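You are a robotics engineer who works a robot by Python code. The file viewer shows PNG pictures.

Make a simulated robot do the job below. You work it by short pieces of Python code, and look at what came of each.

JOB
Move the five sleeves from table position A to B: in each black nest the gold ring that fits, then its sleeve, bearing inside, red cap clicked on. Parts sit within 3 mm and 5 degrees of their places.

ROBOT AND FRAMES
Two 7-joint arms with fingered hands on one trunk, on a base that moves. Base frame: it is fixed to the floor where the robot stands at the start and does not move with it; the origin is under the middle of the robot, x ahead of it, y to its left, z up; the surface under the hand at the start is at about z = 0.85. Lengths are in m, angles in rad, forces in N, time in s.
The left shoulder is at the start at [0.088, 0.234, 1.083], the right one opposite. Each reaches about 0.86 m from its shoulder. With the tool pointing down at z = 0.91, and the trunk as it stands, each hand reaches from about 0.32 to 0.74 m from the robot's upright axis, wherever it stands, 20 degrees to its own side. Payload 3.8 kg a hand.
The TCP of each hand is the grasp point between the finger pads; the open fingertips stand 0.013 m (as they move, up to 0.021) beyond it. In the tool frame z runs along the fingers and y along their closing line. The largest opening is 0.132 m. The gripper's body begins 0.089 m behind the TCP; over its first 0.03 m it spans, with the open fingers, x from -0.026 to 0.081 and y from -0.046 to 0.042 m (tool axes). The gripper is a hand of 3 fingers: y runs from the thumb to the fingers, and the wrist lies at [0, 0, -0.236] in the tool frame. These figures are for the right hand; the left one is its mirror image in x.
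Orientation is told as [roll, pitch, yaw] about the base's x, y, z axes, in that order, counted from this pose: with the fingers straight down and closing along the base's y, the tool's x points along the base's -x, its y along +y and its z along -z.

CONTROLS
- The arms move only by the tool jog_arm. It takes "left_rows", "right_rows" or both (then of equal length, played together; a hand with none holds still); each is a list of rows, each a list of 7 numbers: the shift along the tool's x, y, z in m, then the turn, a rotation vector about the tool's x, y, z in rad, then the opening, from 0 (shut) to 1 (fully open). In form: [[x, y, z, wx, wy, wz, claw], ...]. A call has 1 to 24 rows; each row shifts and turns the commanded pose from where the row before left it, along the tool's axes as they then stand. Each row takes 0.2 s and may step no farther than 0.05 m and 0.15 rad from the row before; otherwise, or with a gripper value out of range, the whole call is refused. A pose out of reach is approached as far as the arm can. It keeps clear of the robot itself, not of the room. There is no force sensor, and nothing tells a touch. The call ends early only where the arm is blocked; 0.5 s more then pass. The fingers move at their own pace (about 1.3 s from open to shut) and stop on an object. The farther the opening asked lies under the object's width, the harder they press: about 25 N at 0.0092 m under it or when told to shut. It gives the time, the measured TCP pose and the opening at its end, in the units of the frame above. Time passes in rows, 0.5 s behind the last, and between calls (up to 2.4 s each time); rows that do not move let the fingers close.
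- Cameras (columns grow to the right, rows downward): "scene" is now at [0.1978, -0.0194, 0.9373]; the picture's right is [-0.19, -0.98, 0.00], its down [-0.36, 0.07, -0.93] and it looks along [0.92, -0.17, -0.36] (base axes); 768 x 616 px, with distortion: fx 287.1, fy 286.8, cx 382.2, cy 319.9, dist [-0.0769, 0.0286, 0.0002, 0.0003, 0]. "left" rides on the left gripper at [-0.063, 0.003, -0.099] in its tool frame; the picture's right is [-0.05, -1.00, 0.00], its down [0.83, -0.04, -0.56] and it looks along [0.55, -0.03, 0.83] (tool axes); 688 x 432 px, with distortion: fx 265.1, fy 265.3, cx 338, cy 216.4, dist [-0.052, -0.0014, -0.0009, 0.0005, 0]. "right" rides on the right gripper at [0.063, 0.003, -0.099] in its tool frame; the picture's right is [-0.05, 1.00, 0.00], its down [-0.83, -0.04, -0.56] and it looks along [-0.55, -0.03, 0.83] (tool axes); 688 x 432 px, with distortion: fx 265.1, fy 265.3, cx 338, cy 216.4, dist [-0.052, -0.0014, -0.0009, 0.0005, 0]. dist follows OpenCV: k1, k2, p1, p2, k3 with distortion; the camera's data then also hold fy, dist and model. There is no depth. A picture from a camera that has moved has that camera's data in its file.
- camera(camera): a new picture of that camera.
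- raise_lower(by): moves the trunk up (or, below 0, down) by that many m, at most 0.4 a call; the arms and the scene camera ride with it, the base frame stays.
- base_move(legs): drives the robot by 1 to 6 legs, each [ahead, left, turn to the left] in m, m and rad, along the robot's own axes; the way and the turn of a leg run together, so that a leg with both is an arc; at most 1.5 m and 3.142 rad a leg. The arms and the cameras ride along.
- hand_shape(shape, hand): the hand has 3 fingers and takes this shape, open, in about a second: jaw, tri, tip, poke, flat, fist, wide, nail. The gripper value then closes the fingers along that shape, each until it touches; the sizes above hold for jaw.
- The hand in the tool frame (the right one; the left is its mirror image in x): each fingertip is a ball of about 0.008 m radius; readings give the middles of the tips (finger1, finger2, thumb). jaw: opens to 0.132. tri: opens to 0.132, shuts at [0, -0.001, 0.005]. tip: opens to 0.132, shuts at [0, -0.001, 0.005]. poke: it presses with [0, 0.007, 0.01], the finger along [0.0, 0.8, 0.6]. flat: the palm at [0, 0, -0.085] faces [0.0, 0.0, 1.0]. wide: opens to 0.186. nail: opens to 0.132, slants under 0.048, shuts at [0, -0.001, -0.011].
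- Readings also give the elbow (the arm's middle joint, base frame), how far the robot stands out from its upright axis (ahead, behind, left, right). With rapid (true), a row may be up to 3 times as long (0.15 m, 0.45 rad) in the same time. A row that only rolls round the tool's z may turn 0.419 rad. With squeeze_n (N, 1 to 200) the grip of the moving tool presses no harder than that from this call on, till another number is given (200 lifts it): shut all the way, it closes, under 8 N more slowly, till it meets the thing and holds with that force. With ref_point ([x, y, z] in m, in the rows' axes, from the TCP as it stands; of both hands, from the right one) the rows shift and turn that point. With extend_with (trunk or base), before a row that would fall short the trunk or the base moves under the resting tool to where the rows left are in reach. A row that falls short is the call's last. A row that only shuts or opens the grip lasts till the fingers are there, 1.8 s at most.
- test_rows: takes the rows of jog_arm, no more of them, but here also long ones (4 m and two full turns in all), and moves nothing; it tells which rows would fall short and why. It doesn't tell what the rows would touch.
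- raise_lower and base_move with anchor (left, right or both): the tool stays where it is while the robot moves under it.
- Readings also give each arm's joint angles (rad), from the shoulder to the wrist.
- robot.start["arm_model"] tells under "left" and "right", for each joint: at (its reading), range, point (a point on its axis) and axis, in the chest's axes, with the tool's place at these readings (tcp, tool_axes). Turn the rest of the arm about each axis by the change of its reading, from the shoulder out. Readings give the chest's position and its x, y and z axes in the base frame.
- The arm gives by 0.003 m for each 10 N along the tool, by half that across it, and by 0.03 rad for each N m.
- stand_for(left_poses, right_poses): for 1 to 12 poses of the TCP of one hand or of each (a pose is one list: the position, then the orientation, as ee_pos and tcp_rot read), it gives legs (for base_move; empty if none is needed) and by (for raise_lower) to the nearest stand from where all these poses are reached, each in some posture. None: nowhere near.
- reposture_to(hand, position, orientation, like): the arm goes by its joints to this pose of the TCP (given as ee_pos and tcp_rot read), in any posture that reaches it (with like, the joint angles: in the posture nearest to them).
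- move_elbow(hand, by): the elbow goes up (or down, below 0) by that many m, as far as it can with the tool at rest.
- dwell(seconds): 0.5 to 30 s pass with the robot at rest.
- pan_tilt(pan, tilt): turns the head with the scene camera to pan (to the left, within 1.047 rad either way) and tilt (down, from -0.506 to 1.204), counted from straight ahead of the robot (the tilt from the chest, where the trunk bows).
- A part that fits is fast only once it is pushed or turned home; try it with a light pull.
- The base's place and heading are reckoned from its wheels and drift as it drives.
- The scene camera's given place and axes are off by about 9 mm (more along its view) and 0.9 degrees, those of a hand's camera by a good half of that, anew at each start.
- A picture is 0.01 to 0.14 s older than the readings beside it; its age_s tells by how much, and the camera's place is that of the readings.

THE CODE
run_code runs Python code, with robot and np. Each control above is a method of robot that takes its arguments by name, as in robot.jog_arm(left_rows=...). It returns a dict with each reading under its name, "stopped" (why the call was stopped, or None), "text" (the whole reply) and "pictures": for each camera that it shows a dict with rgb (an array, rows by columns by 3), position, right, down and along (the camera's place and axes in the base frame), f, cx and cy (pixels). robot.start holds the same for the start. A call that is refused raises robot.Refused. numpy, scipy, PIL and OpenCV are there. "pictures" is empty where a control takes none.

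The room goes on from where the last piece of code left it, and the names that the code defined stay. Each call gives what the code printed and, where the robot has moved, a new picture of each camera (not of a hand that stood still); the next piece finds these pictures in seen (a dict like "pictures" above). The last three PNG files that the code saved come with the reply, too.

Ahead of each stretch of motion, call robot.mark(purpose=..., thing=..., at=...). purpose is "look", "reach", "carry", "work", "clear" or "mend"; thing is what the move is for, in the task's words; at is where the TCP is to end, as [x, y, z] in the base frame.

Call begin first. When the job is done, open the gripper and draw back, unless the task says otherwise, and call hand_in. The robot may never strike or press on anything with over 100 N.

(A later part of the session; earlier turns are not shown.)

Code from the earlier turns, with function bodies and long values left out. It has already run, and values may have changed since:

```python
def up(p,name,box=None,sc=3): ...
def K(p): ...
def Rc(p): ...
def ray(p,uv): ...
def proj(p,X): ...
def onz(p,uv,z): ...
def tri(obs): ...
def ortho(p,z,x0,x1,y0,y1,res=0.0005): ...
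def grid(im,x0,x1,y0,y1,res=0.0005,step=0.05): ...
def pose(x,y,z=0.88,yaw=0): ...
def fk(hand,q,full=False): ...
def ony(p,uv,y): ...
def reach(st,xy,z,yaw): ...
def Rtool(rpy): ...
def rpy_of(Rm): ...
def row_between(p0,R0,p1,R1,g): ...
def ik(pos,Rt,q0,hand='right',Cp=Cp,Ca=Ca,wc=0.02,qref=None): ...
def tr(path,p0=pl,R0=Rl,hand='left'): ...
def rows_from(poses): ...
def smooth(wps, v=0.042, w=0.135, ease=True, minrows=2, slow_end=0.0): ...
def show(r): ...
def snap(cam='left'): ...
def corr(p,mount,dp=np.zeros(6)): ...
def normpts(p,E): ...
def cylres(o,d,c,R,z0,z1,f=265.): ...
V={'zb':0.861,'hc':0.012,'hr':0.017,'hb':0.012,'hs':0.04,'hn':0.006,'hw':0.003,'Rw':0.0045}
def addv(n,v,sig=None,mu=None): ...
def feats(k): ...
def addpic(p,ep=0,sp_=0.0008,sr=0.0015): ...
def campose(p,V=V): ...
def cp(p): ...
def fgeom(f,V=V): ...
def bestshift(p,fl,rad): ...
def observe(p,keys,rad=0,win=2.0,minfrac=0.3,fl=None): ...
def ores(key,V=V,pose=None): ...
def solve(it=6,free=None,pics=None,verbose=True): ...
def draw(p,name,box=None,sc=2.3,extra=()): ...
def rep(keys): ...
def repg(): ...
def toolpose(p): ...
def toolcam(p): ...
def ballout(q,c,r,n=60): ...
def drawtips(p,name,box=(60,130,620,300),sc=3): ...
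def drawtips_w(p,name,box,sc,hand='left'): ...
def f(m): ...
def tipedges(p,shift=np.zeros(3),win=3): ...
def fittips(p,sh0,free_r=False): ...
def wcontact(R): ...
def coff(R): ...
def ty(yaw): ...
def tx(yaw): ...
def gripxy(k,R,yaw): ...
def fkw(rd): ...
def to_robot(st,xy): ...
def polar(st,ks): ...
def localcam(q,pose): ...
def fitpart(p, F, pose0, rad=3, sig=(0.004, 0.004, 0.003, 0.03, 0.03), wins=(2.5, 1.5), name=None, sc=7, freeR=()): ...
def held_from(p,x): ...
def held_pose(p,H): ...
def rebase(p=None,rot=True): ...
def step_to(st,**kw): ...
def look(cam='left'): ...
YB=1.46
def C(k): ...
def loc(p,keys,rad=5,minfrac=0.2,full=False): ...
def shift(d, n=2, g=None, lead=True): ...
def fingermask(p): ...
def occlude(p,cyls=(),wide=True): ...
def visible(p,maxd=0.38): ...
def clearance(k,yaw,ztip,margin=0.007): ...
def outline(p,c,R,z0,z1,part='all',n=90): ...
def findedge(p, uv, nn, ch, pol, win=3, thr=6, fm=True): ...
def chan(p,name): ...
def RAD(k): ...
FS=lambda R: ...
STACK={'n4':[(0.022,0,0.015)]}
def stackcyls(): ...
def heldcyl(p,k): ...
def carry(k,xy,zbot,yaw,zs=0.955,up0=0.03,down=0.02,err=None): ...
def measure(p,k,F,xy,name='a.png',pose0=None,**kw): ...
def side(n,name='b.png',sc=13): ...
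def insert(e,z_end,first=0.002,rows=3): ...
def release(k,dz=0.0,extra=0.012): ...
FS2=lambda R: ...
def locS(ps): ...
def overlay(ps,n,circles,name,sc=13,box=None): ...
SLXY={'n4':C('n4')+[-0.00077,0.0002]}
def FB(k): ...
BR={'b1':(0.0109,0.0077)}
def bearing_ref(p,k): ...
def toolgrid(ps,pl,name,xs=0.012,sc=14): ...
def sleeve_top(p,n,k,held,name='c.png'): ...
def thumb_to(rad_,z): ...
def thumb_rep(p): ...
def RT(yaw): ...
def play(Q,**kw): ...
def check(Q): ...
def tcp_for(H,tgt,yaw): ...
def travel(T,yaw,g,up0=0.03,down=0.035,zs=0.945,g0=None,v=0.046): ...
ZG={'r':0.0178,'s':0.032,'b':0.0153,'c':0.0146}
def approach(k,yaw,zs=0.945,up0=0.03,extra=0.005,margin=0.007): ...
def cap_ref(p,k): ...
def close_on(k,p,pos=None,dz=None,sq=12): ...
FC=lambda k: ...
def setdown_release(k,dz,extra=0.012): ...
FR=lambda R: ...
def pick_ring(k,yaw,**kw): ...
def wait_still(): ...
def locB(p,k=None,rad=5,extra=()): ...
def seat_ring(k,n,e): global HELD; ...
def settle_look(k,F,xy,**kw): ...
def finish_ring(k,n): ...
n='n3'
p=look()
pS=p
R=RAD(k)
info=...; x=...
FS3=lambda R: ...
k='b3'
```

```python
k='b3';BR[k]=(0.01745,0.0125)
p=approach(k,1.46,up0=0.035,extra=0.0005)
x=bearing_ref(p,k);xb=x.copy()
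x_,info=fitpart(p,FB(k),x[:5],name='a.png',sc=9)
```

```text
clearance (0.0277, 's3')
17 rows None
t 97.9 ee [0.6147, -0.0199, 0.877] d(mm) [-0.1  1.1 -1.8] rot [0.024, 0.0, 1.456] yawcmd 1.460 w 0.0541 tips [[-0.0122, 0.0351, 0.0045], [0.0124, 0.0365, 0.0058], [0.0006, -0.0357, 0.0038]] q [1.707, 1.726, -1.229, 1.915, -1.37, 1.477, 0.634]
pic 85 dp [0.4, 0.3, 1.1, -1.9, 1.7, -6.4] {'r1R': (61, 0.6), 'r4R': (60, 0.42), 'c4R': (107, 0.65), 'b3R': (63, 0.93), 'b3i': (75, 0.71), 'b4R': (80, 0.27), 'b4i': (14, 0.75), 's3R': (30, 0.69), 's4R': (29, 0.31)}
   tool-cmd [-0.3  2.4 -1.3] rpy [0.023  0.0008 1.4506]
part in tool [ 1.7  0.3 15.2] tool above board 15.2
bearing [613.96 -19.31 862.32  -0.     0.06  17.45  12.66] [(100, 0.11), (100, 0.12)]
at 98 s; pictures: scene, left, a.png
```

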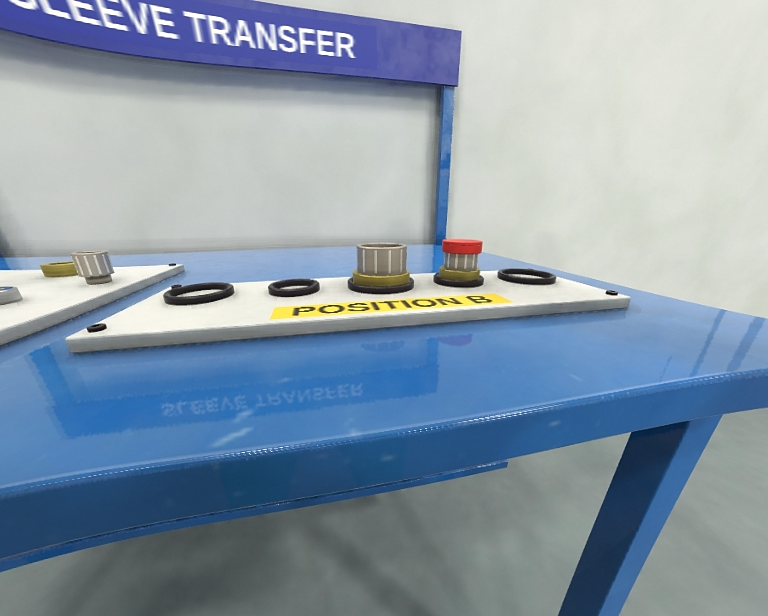

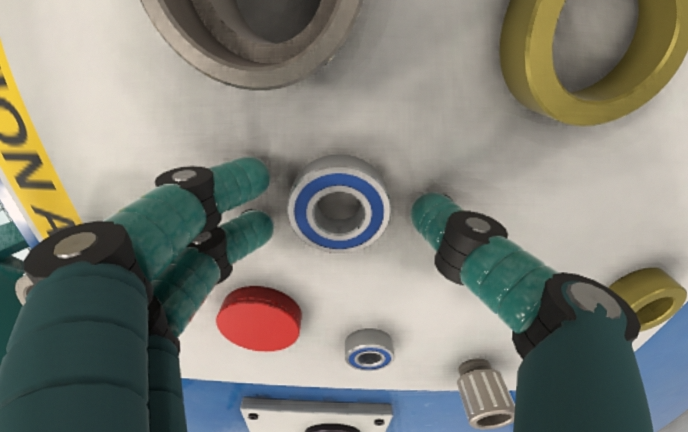

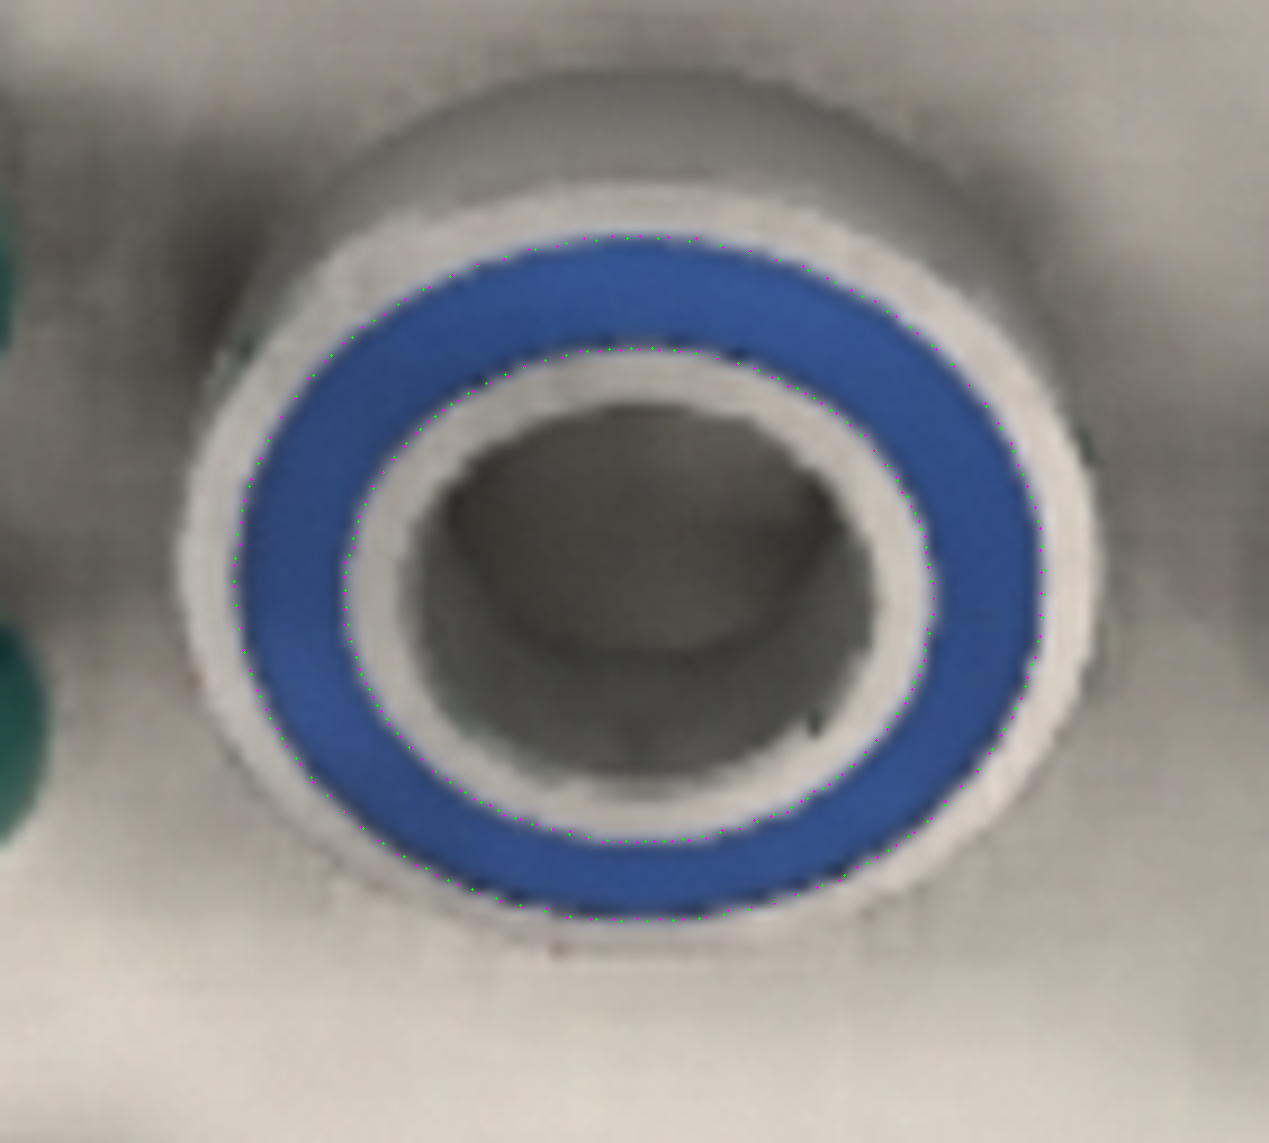

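```python
p=close_on(k,p,pos=xb[:2],dz=0.0,sq=8)
x,e=measure(p,k,FB(k),xb[:2],pose0=[*xb[:3],0,0],sc=9,sig=(.004,.004,.003,.08,.08));HELD=held_from(p,x)
```

```text
correction [ 0.3 -0.8  0. ]
t 99.9 ee [0.6155, -0.0206, 0.8777] d(mm) [ 0.4  1.2 -1.1] rot [0.024, 0.0, 1.456] yawcmd 1.460 w 0.0345 tips [[-0.0117, 0.0255, 0.0048], [0.0119, 0.0261, 0.0047], [0.0002, -0.0251, 0.0041]] q [1.787, 1.73, -1.318, 1.915, -1.361, 1.463, 0.632]
expected width 0.0333
pic 86 dp [0.4, -0.2, -0.6, 0.3, -0.2, -0.2] {'r1R': (62, 0.21), 'r4R': (76, 0.36), 'c4R': (92, 0.29), 'b4R': (71, 0.2), 'b4i': (18, 0.89), 's4R': (19, 0.29), 'wBnlw': (16, 0.25)}
   tool-cmd [ 0.2  1.5 -1.5] rpy [ 0.0221 -0.0018  1.4575]
tool above board 15.0
[(87, 0.1), (100, 0.12)] part-target [ 0.14 -0.64 -0.03] tilt [2. 0.] in tool [-0.2  0.9 15. ] [ 0. 22.]
at 100 s; pictures: scene, left, a.png
```

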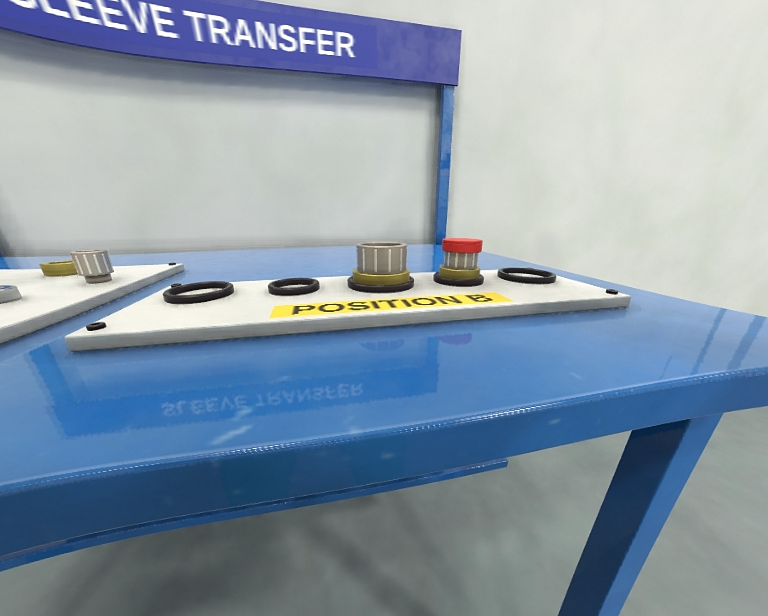

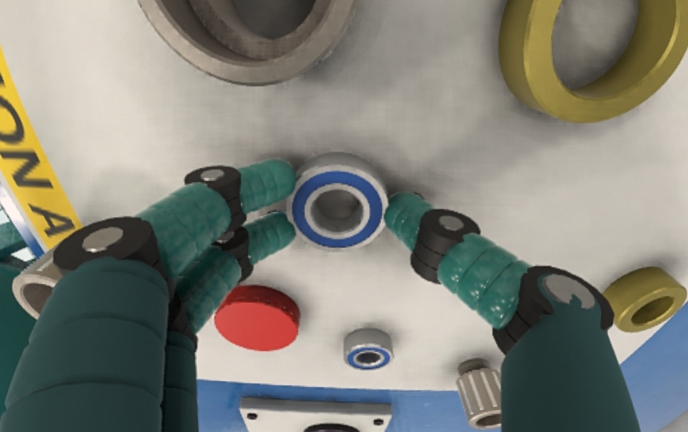

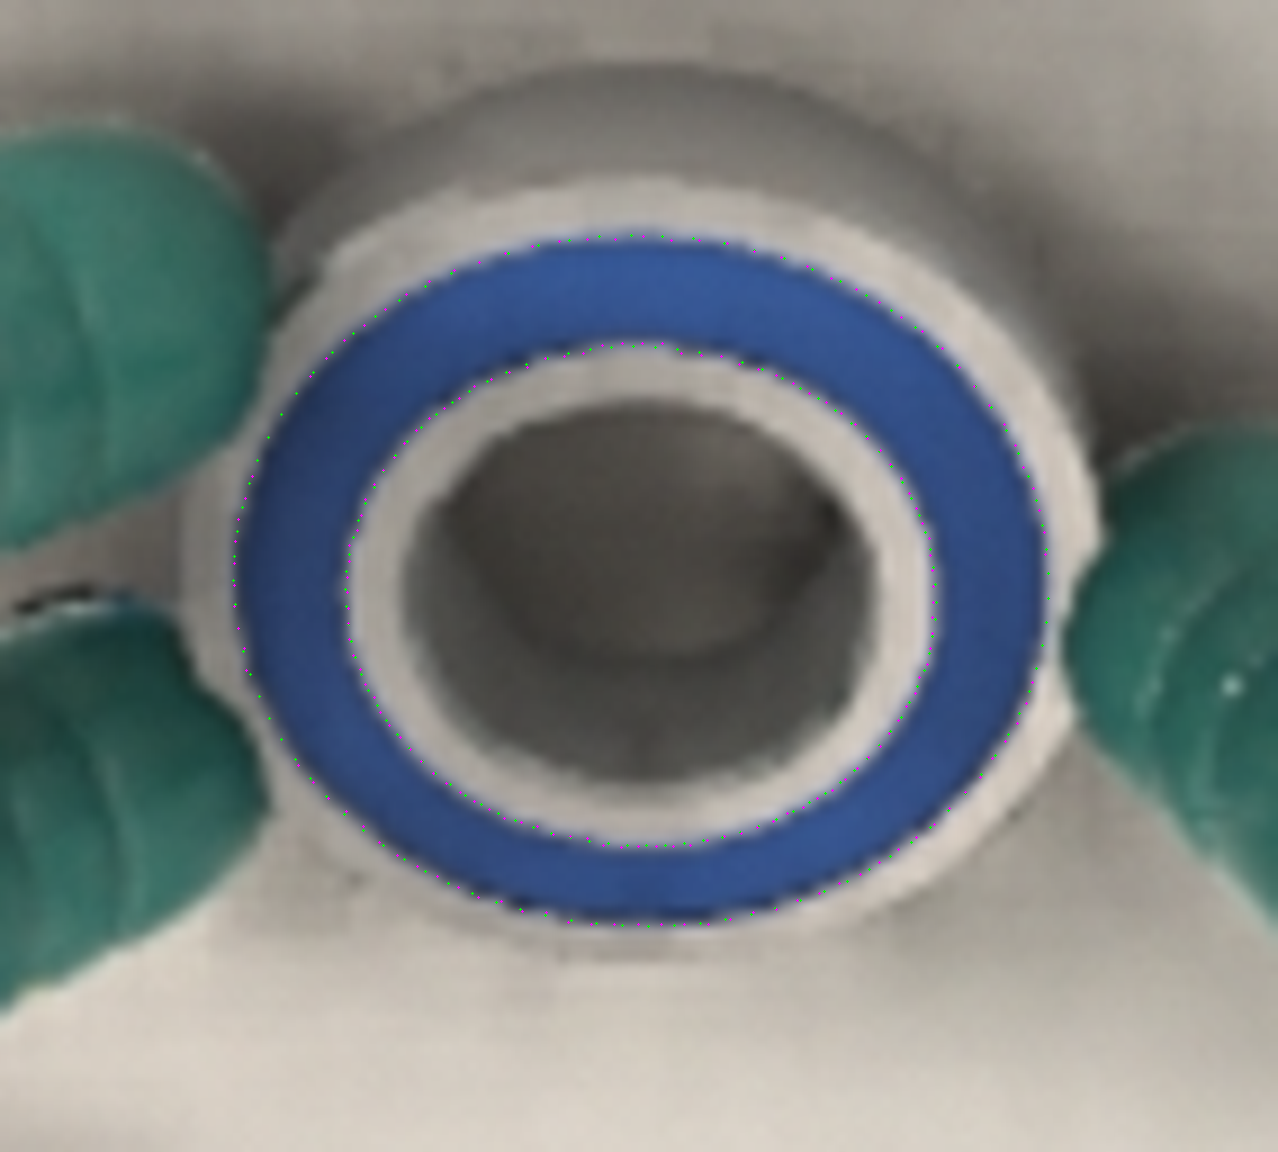

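```python
p=carry(k,SLXY[n],0.0465,YB,zs=0.945,up0=0.035,down=0.018,err=np.array([-0.0004,0.0019,0.0]))
x,e=measure(p,k,FB(k),SLXY[n],sc=9,sig=(.004,.004,.003,.08,.08));side(n);
```

```text
18 rows None
t 103.8 ee [0.5732, -0.4797, 0.9228] d(mm) [-1.7 -0.2 -1. ] rot [0.024, 0.0, 1.456] yawcmd 1.460 w 0.0332 tips [[-0.0117, 0.0255, 0.0048], [0.0119, 0.0261, 0.0047], [0.0002, -0.0251, 0.0041]] q [2.182, 0.503, -1.304, 1.414, -1.386, 1.627, 1.424]
pic 87 dp [-0.0, 0.0, 0.3, 1.2, 0.2, -0.3] {'n2R': (27, 0.31), 'n3R': (64, 0.4), 'n4R': (43, 0.19), 'n5R': (76, 0.14), 'wBnrw': (16, 0.11), 'wBfrw': (16, 0.21)}
   tool-cmd [-1.   0.6  0.1] rpy [ 0.0212 -0.0031  1.4576]
[(85, 0.09), (100, 0.11)] part-target [-0.21 -1.44 46.1 ] tilt [ 2. -6.] in tool [ 0.   0.5 15.5] [-1. 27.]
at 104 s; pictures: scene, left, a.png, b.png
```

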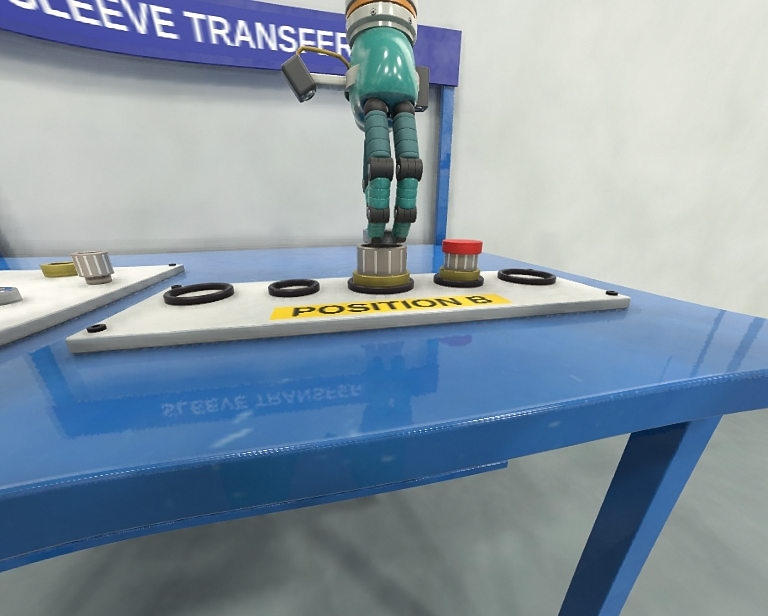

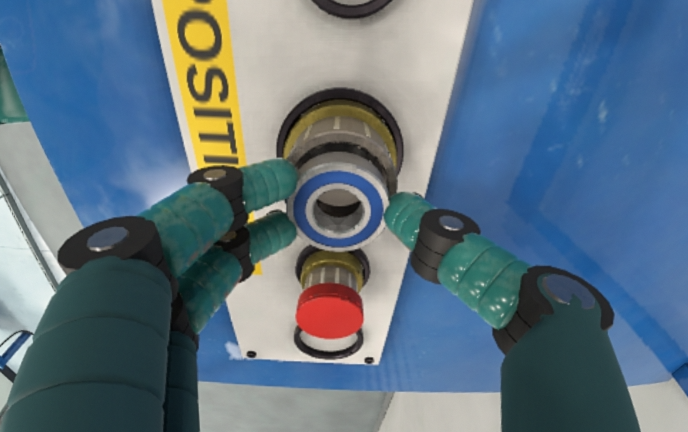

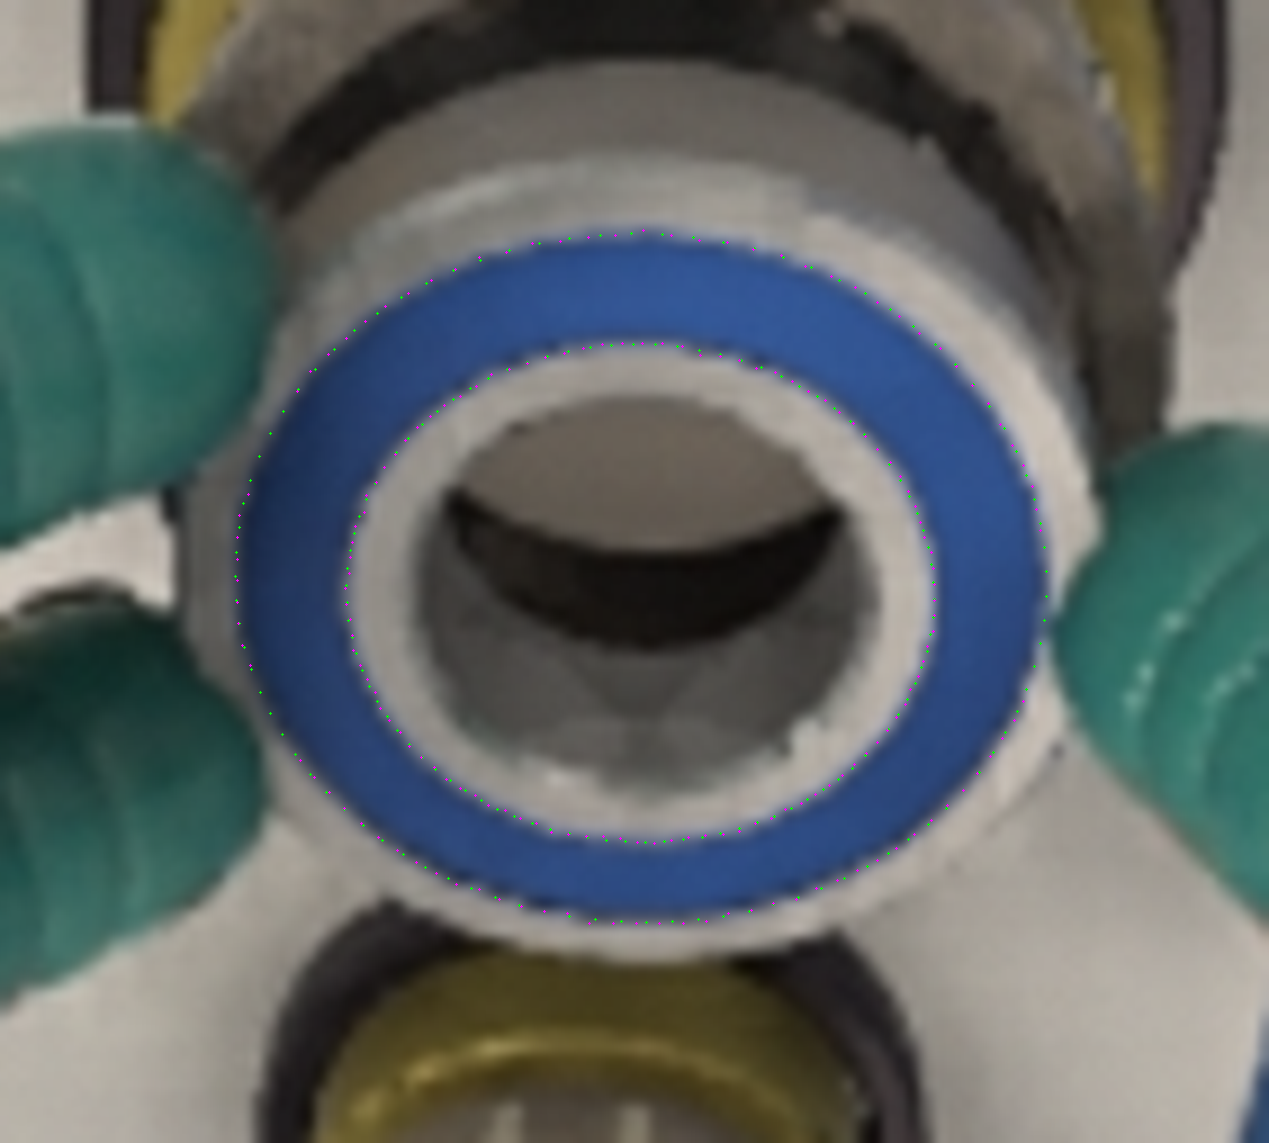

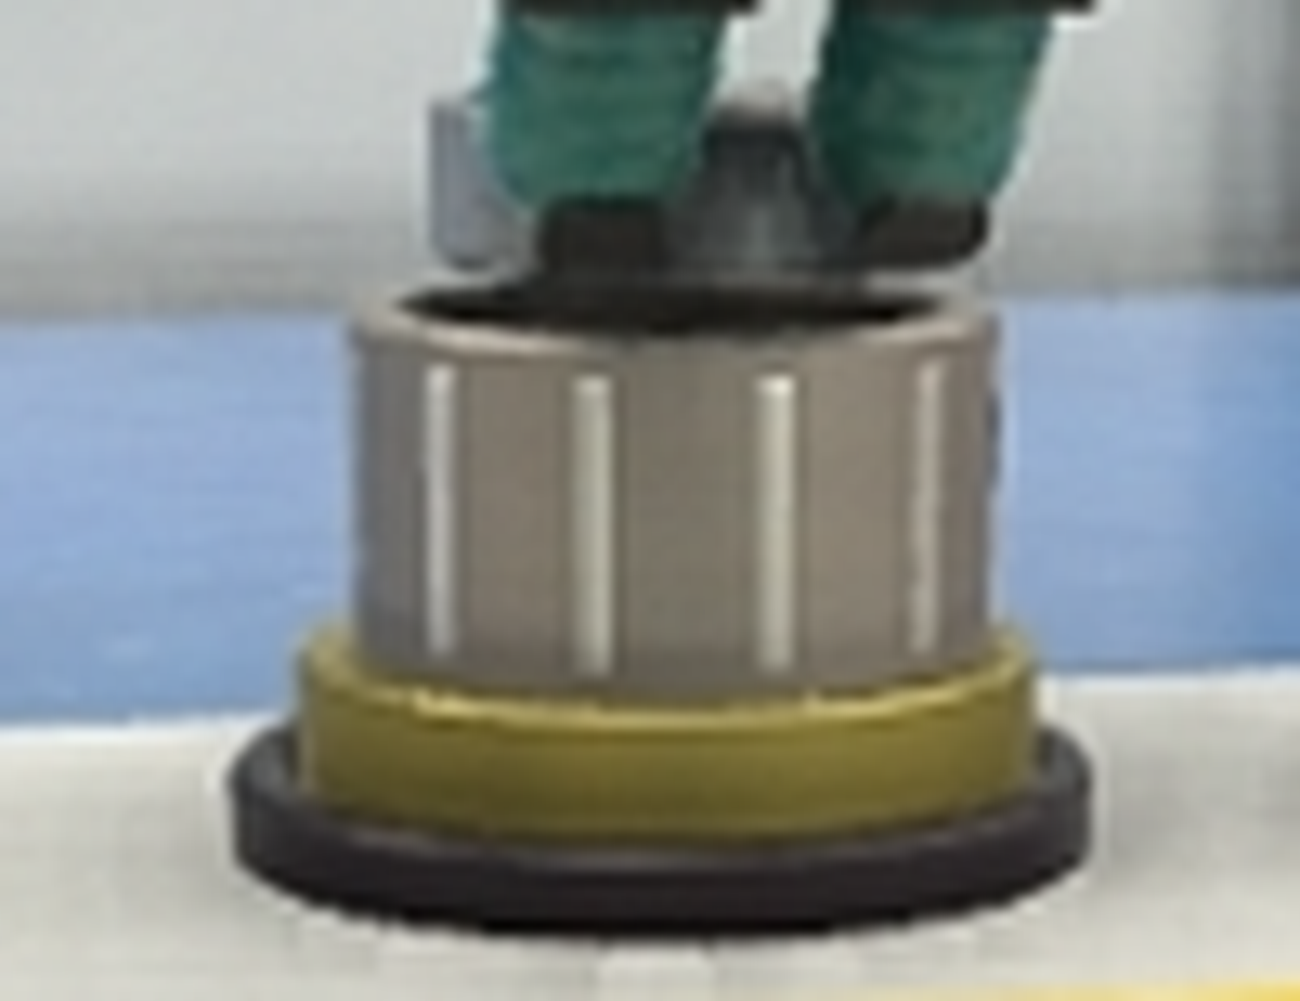

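```python
HELD=held_from(p,x)
r=insert(e,0.0412,first=0.0015,rows=2)
p=look();locB(p,k);x,e=measure(p,k,FB(k),SLXY[n],sc=9,sig=(.004,.004,.003,.08,.08));side(n);
```

```text
t 104.7 ee [0.5759, -0.4759, 0.9167] d(mm) [ 0.8  2.2 -2.2] rot [0.024, 0.0, 1.456] yawcmd 1.460 w 0.0332 tips [[-0.0117, 0.0255, 0.0048], [0.0119, 0.0261, 0.0047], [0.0002, -0.0251, 0.0041]] q [2.173, 0.508, -1.307, 1.424, -1.391, 1.62, 1.424]
pic 89 dp [-0.2, -0.2, -0.9, 2.5, -0.6, 1.7] {'n2R': (31, 0.29), 'n3R': (62, 0.47), 'n4R': (55, 0.15), 'n5R': (74, 0.16), 'wBnrw': (16, 0.22), 'wBfrw': (16, 0.17)}
   tool-cmd [-0.2  1.6  0.1] rpy [ 0.0224 -0.0026  1.4575]
[(83, 0.09), (100, 0.11)] part-target [ 0.73  0.93 41.21] tilt [ 2. -5.] in tool [ 0.   0.5 15.5] [ 0. 27.]
at 105 s; pictures: scene, left, a.png, b.png
```

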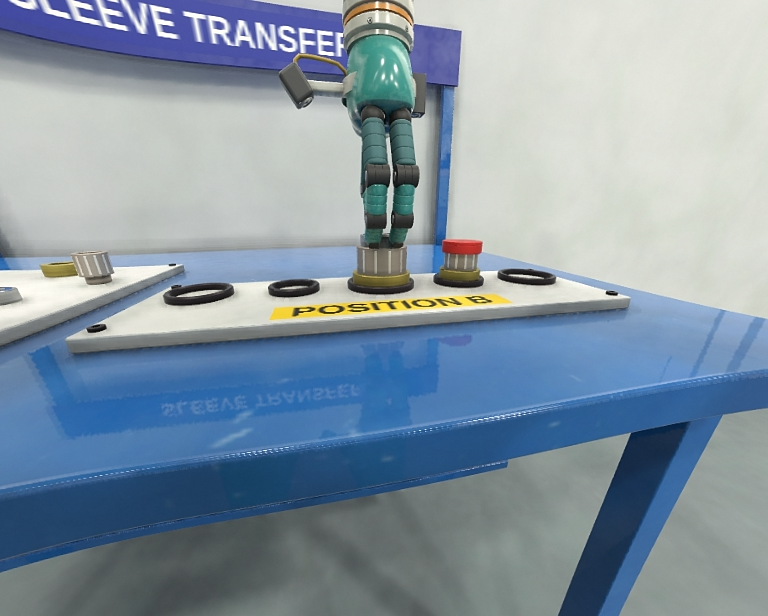

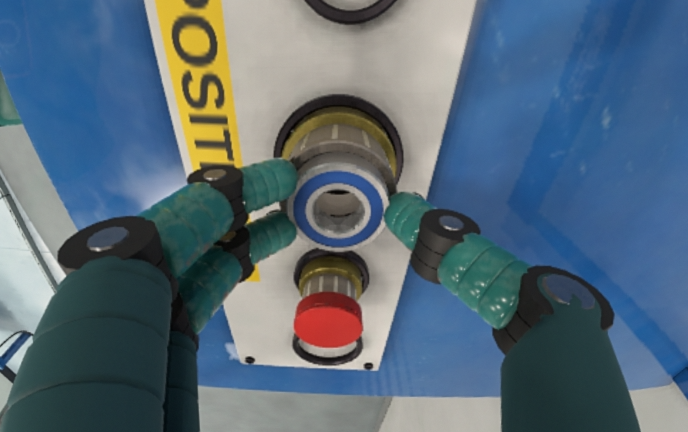

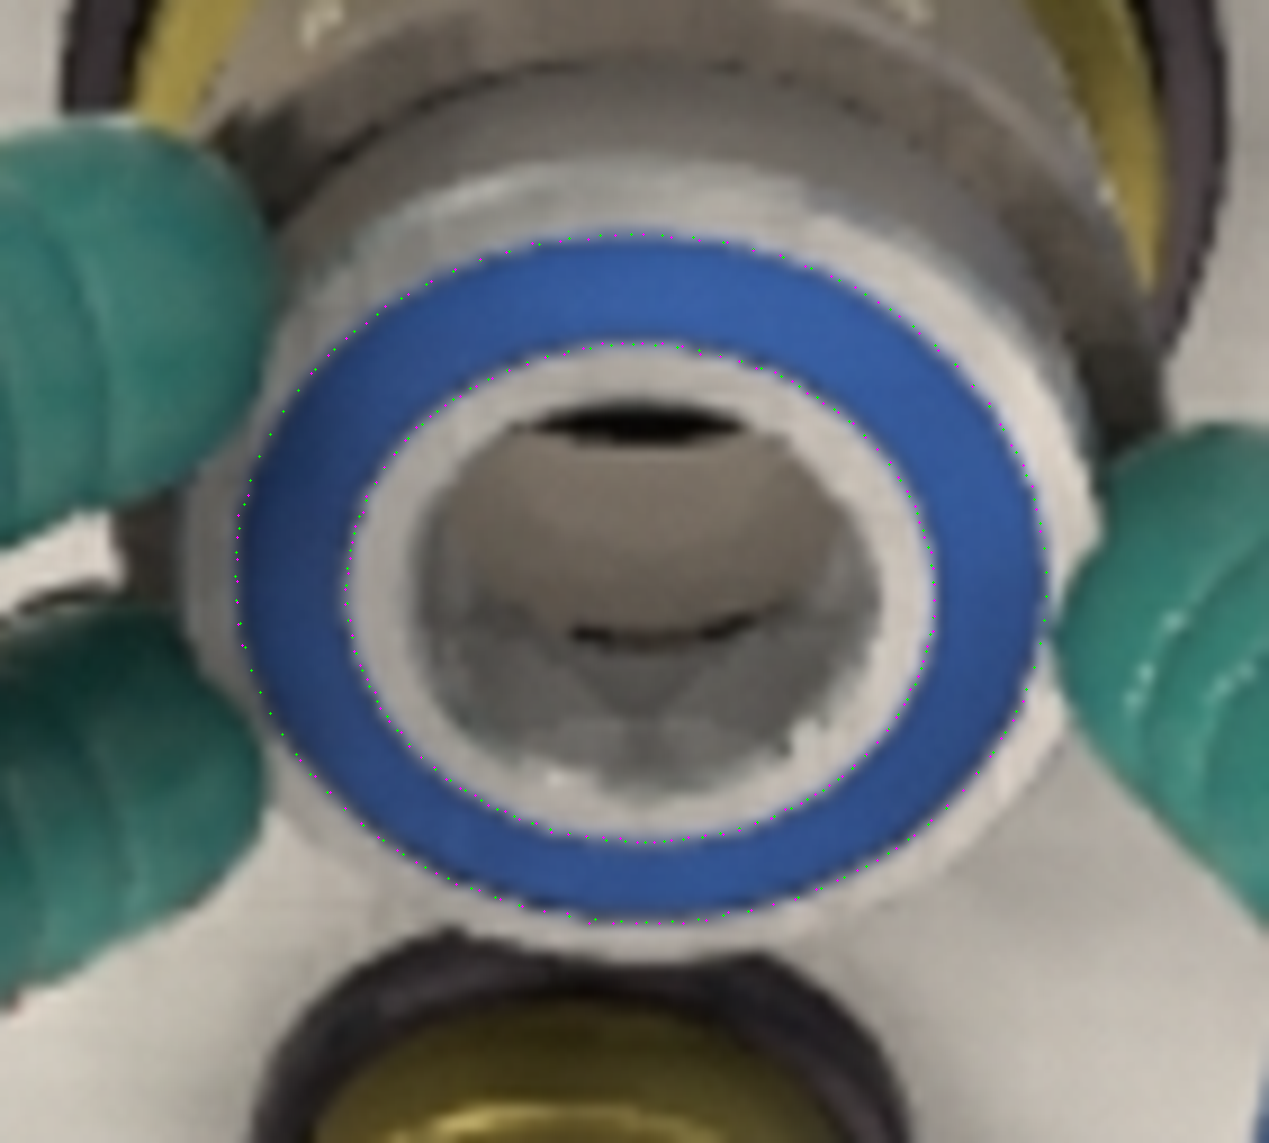

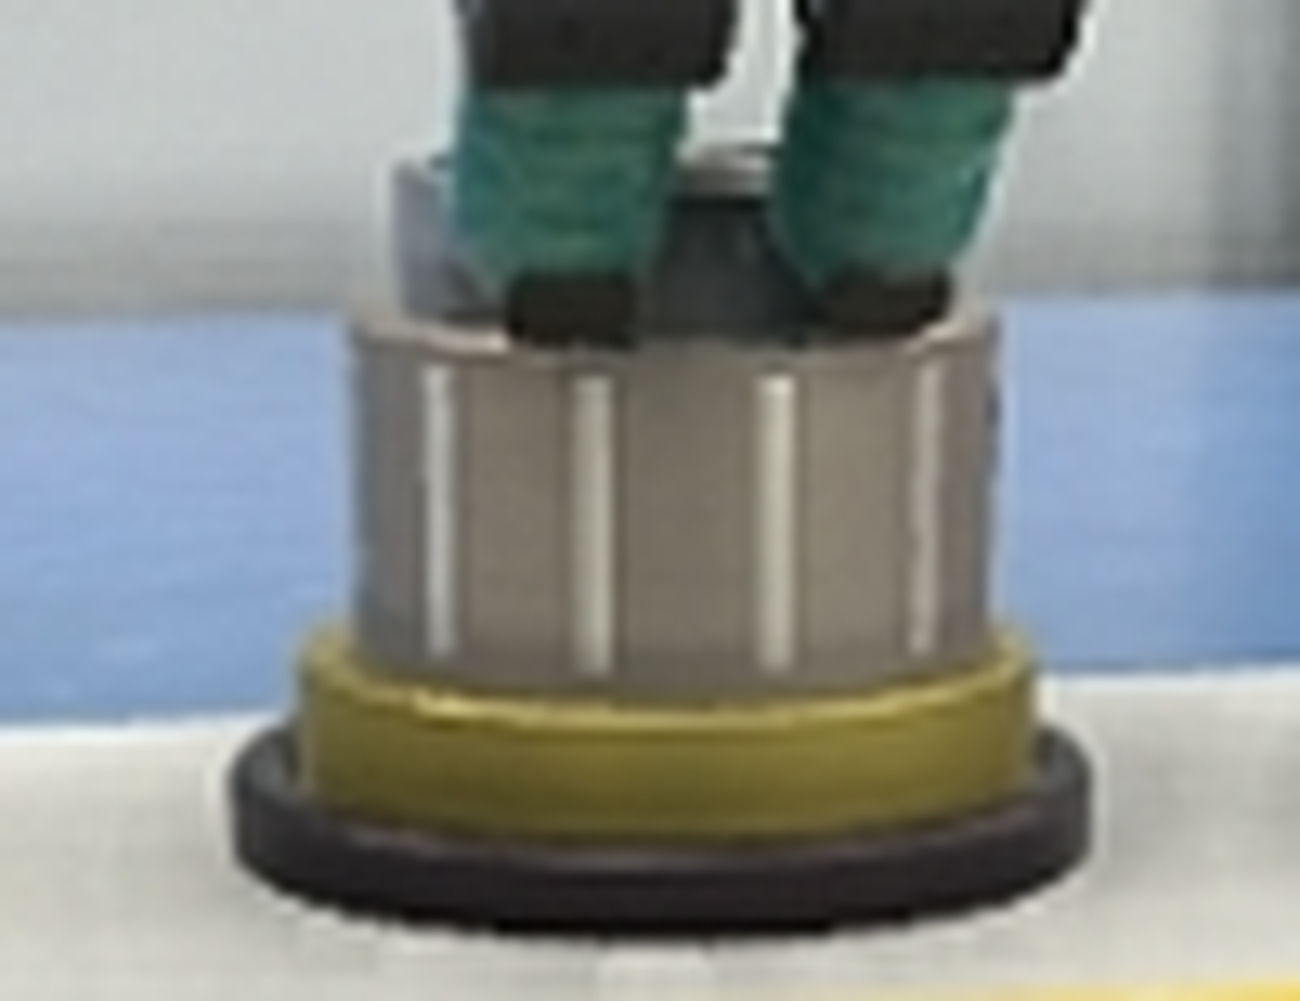

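```python
r=insert(e,0.0394,first=0.0002,rows=2)
p=look();locB(p,k);x,e=measure(p,k,FB(k),SLXY[n],sc=9,sig=(.004,.004,.003,.08,.08));side(n);
```

```text
t 105.3 ee [0.5745, -0.4775, 0.9171] d(mm) [0.1 1.5 0. ] rot [0.024, 0.0, 1.456] yawcmd 1.460 w 0.0336 tips [[-0.0117, 0.0255, 0.0048], [0.0119, 0.0261, 0.0047], [0.0002, -0.0251, 0.0041]] q [2.171, 0.506, -1.307, 1.422, -1.393, 1.62, 1.426]
pic 91 dp [-1.4, 1.0, 1.3, 1.3, -0.3, 0.3] {'n2R': (30, 0.32), 'n3R': (63, 0.54), 'n4R': (52, 0.15), 'n5R': (70, 0.14), 'wBnrw': (16, 0.17), 'wBfrw': (17, 0.17)}
   tool-cmd [-0.5  1.7  1.3] rpy [ 0.0224 -0.0032  1.4573]
[(85, 0.1), (100, 0.12)] part-target [-0.08  0.24 40.74] tilt [  4. -10.] in tool [-0.1  0.4 15.4] [ 2. 31.]
at 105 s; pictures: scene, a.png, b.png
```

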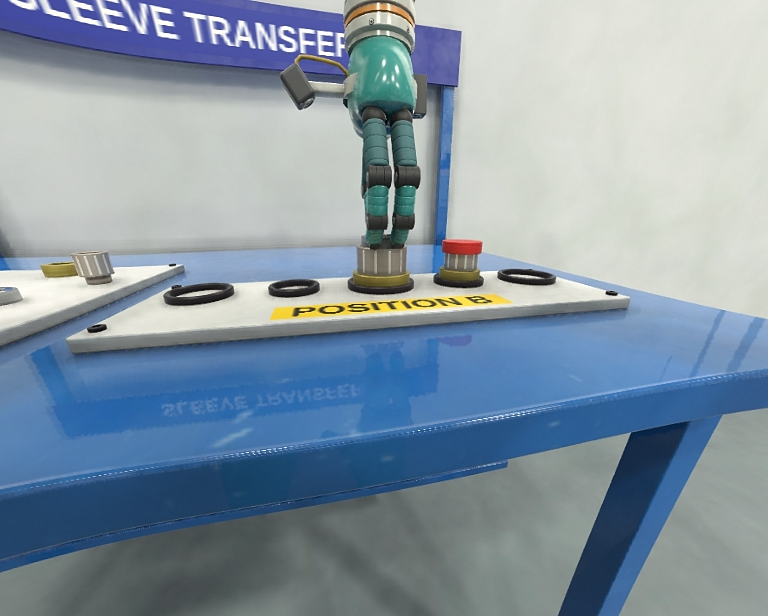

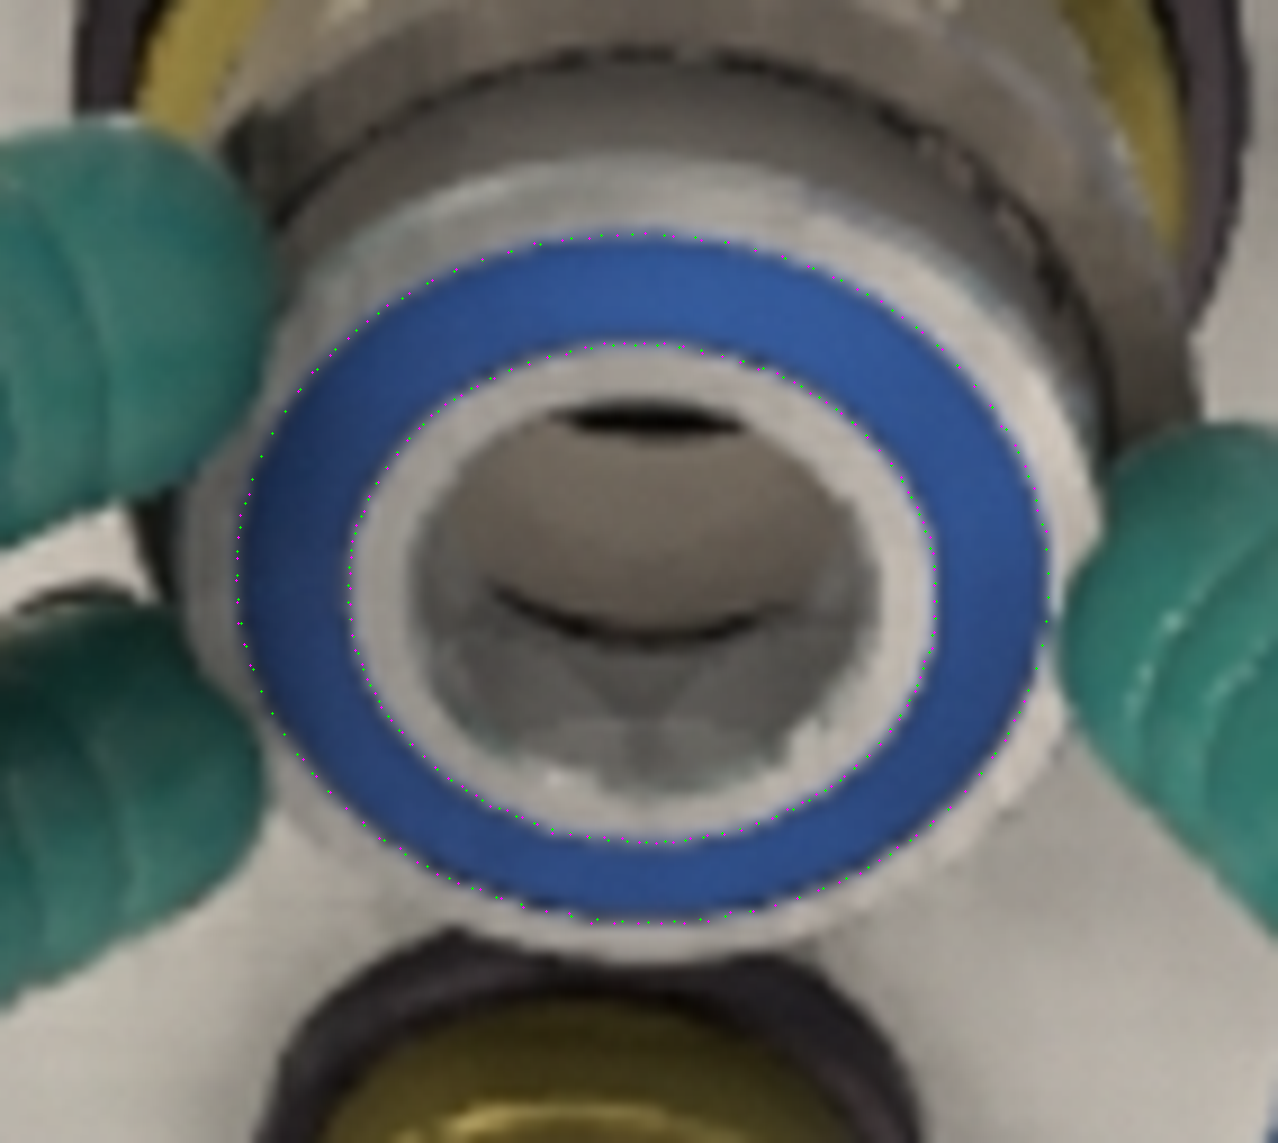

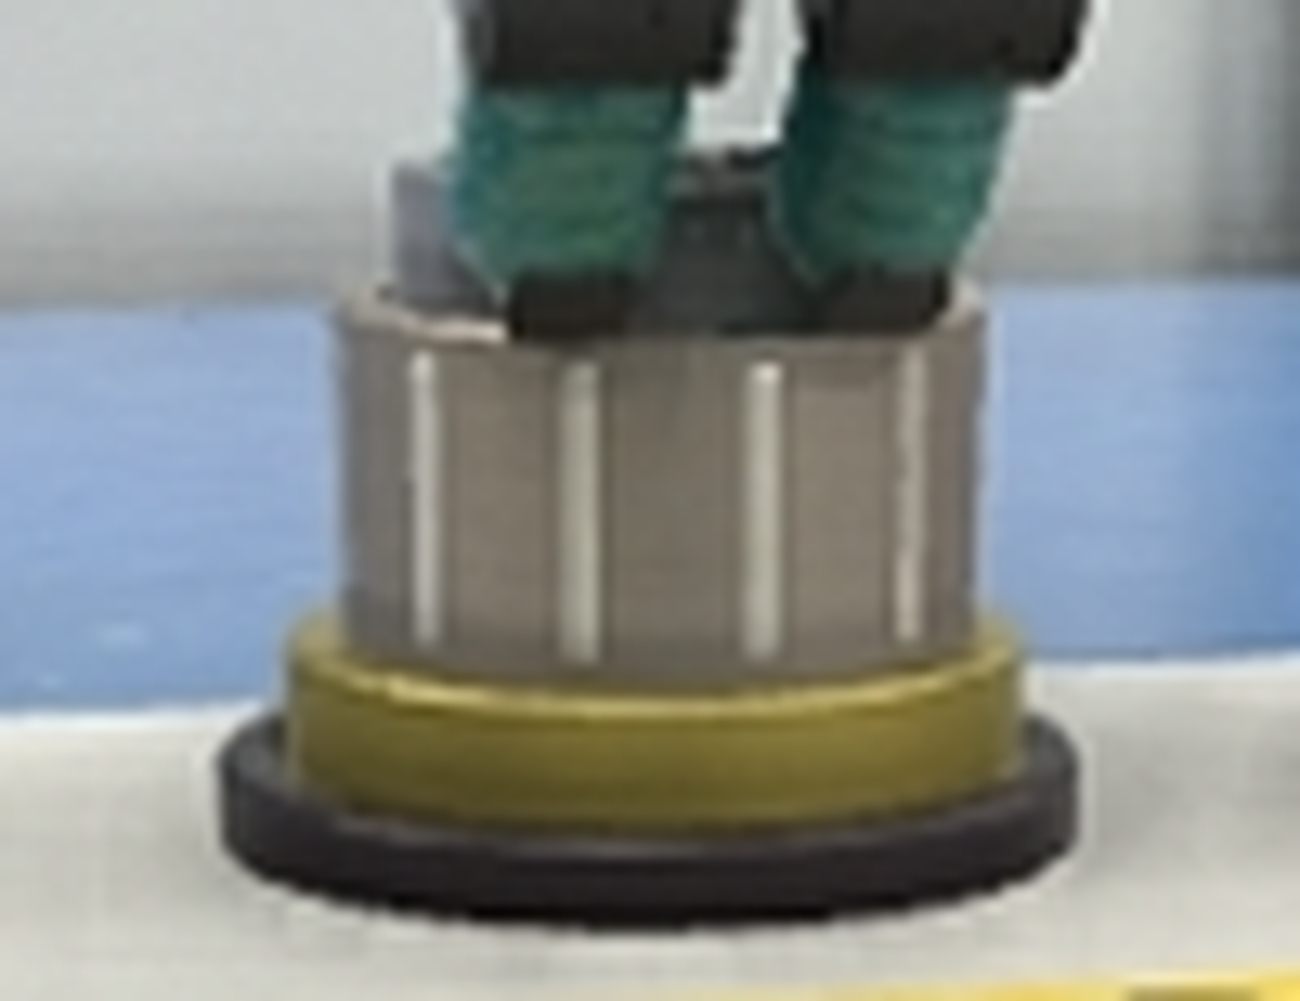

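```python
p=release(k);p=look();locB(p)
x,e=measure(p,k,FB(k),SLXY[n],pose0=[*SLXY[n],V['zb']+0.0273,0,0],sc=9,sig=(.004,.004,.003,.08,.08));side(n);
```

```text
t 106.5 ee [0.5736, -0.477, 0.9163] d(mm) [-0.8  2.  -0.8] rot [0.024, 0.0, 1.456] yawcmd 1.460 w 0.0509 tips [[-0.0125, 0.0338, 0.0053], [0.012, 0.0342, 0.0051], [0.0, -0.0353, 0.0042]] q [2.169, 0.506, -1.309, 1.426, -1.395, 1.616, 1.428]
pic 94 dp [-0.7, -0.3, 0.3, 0.3, 0.1, 1.2] {'n2R': (28, 0.24), 'n3R': (66, 0.38), 'n4R': (72, 0.15), 'n5R': (69, 0.17), 'wBnrw': (16, 0.18), 'wBfrw': (17, 0.13)}
   tool-cmd [-0.6  1.6 -0.2] rpy [ 0.0217 -0.0028  1.4572]
[(20, 0.27), (23, 0.3)] part-target [ 0.6   2.24 26.78] tilt [131.  60.] in tool [-2.2 -0.5 27.8] [120. -53.]
at 107 s; pictures: scene, left, a.png, b.png
```

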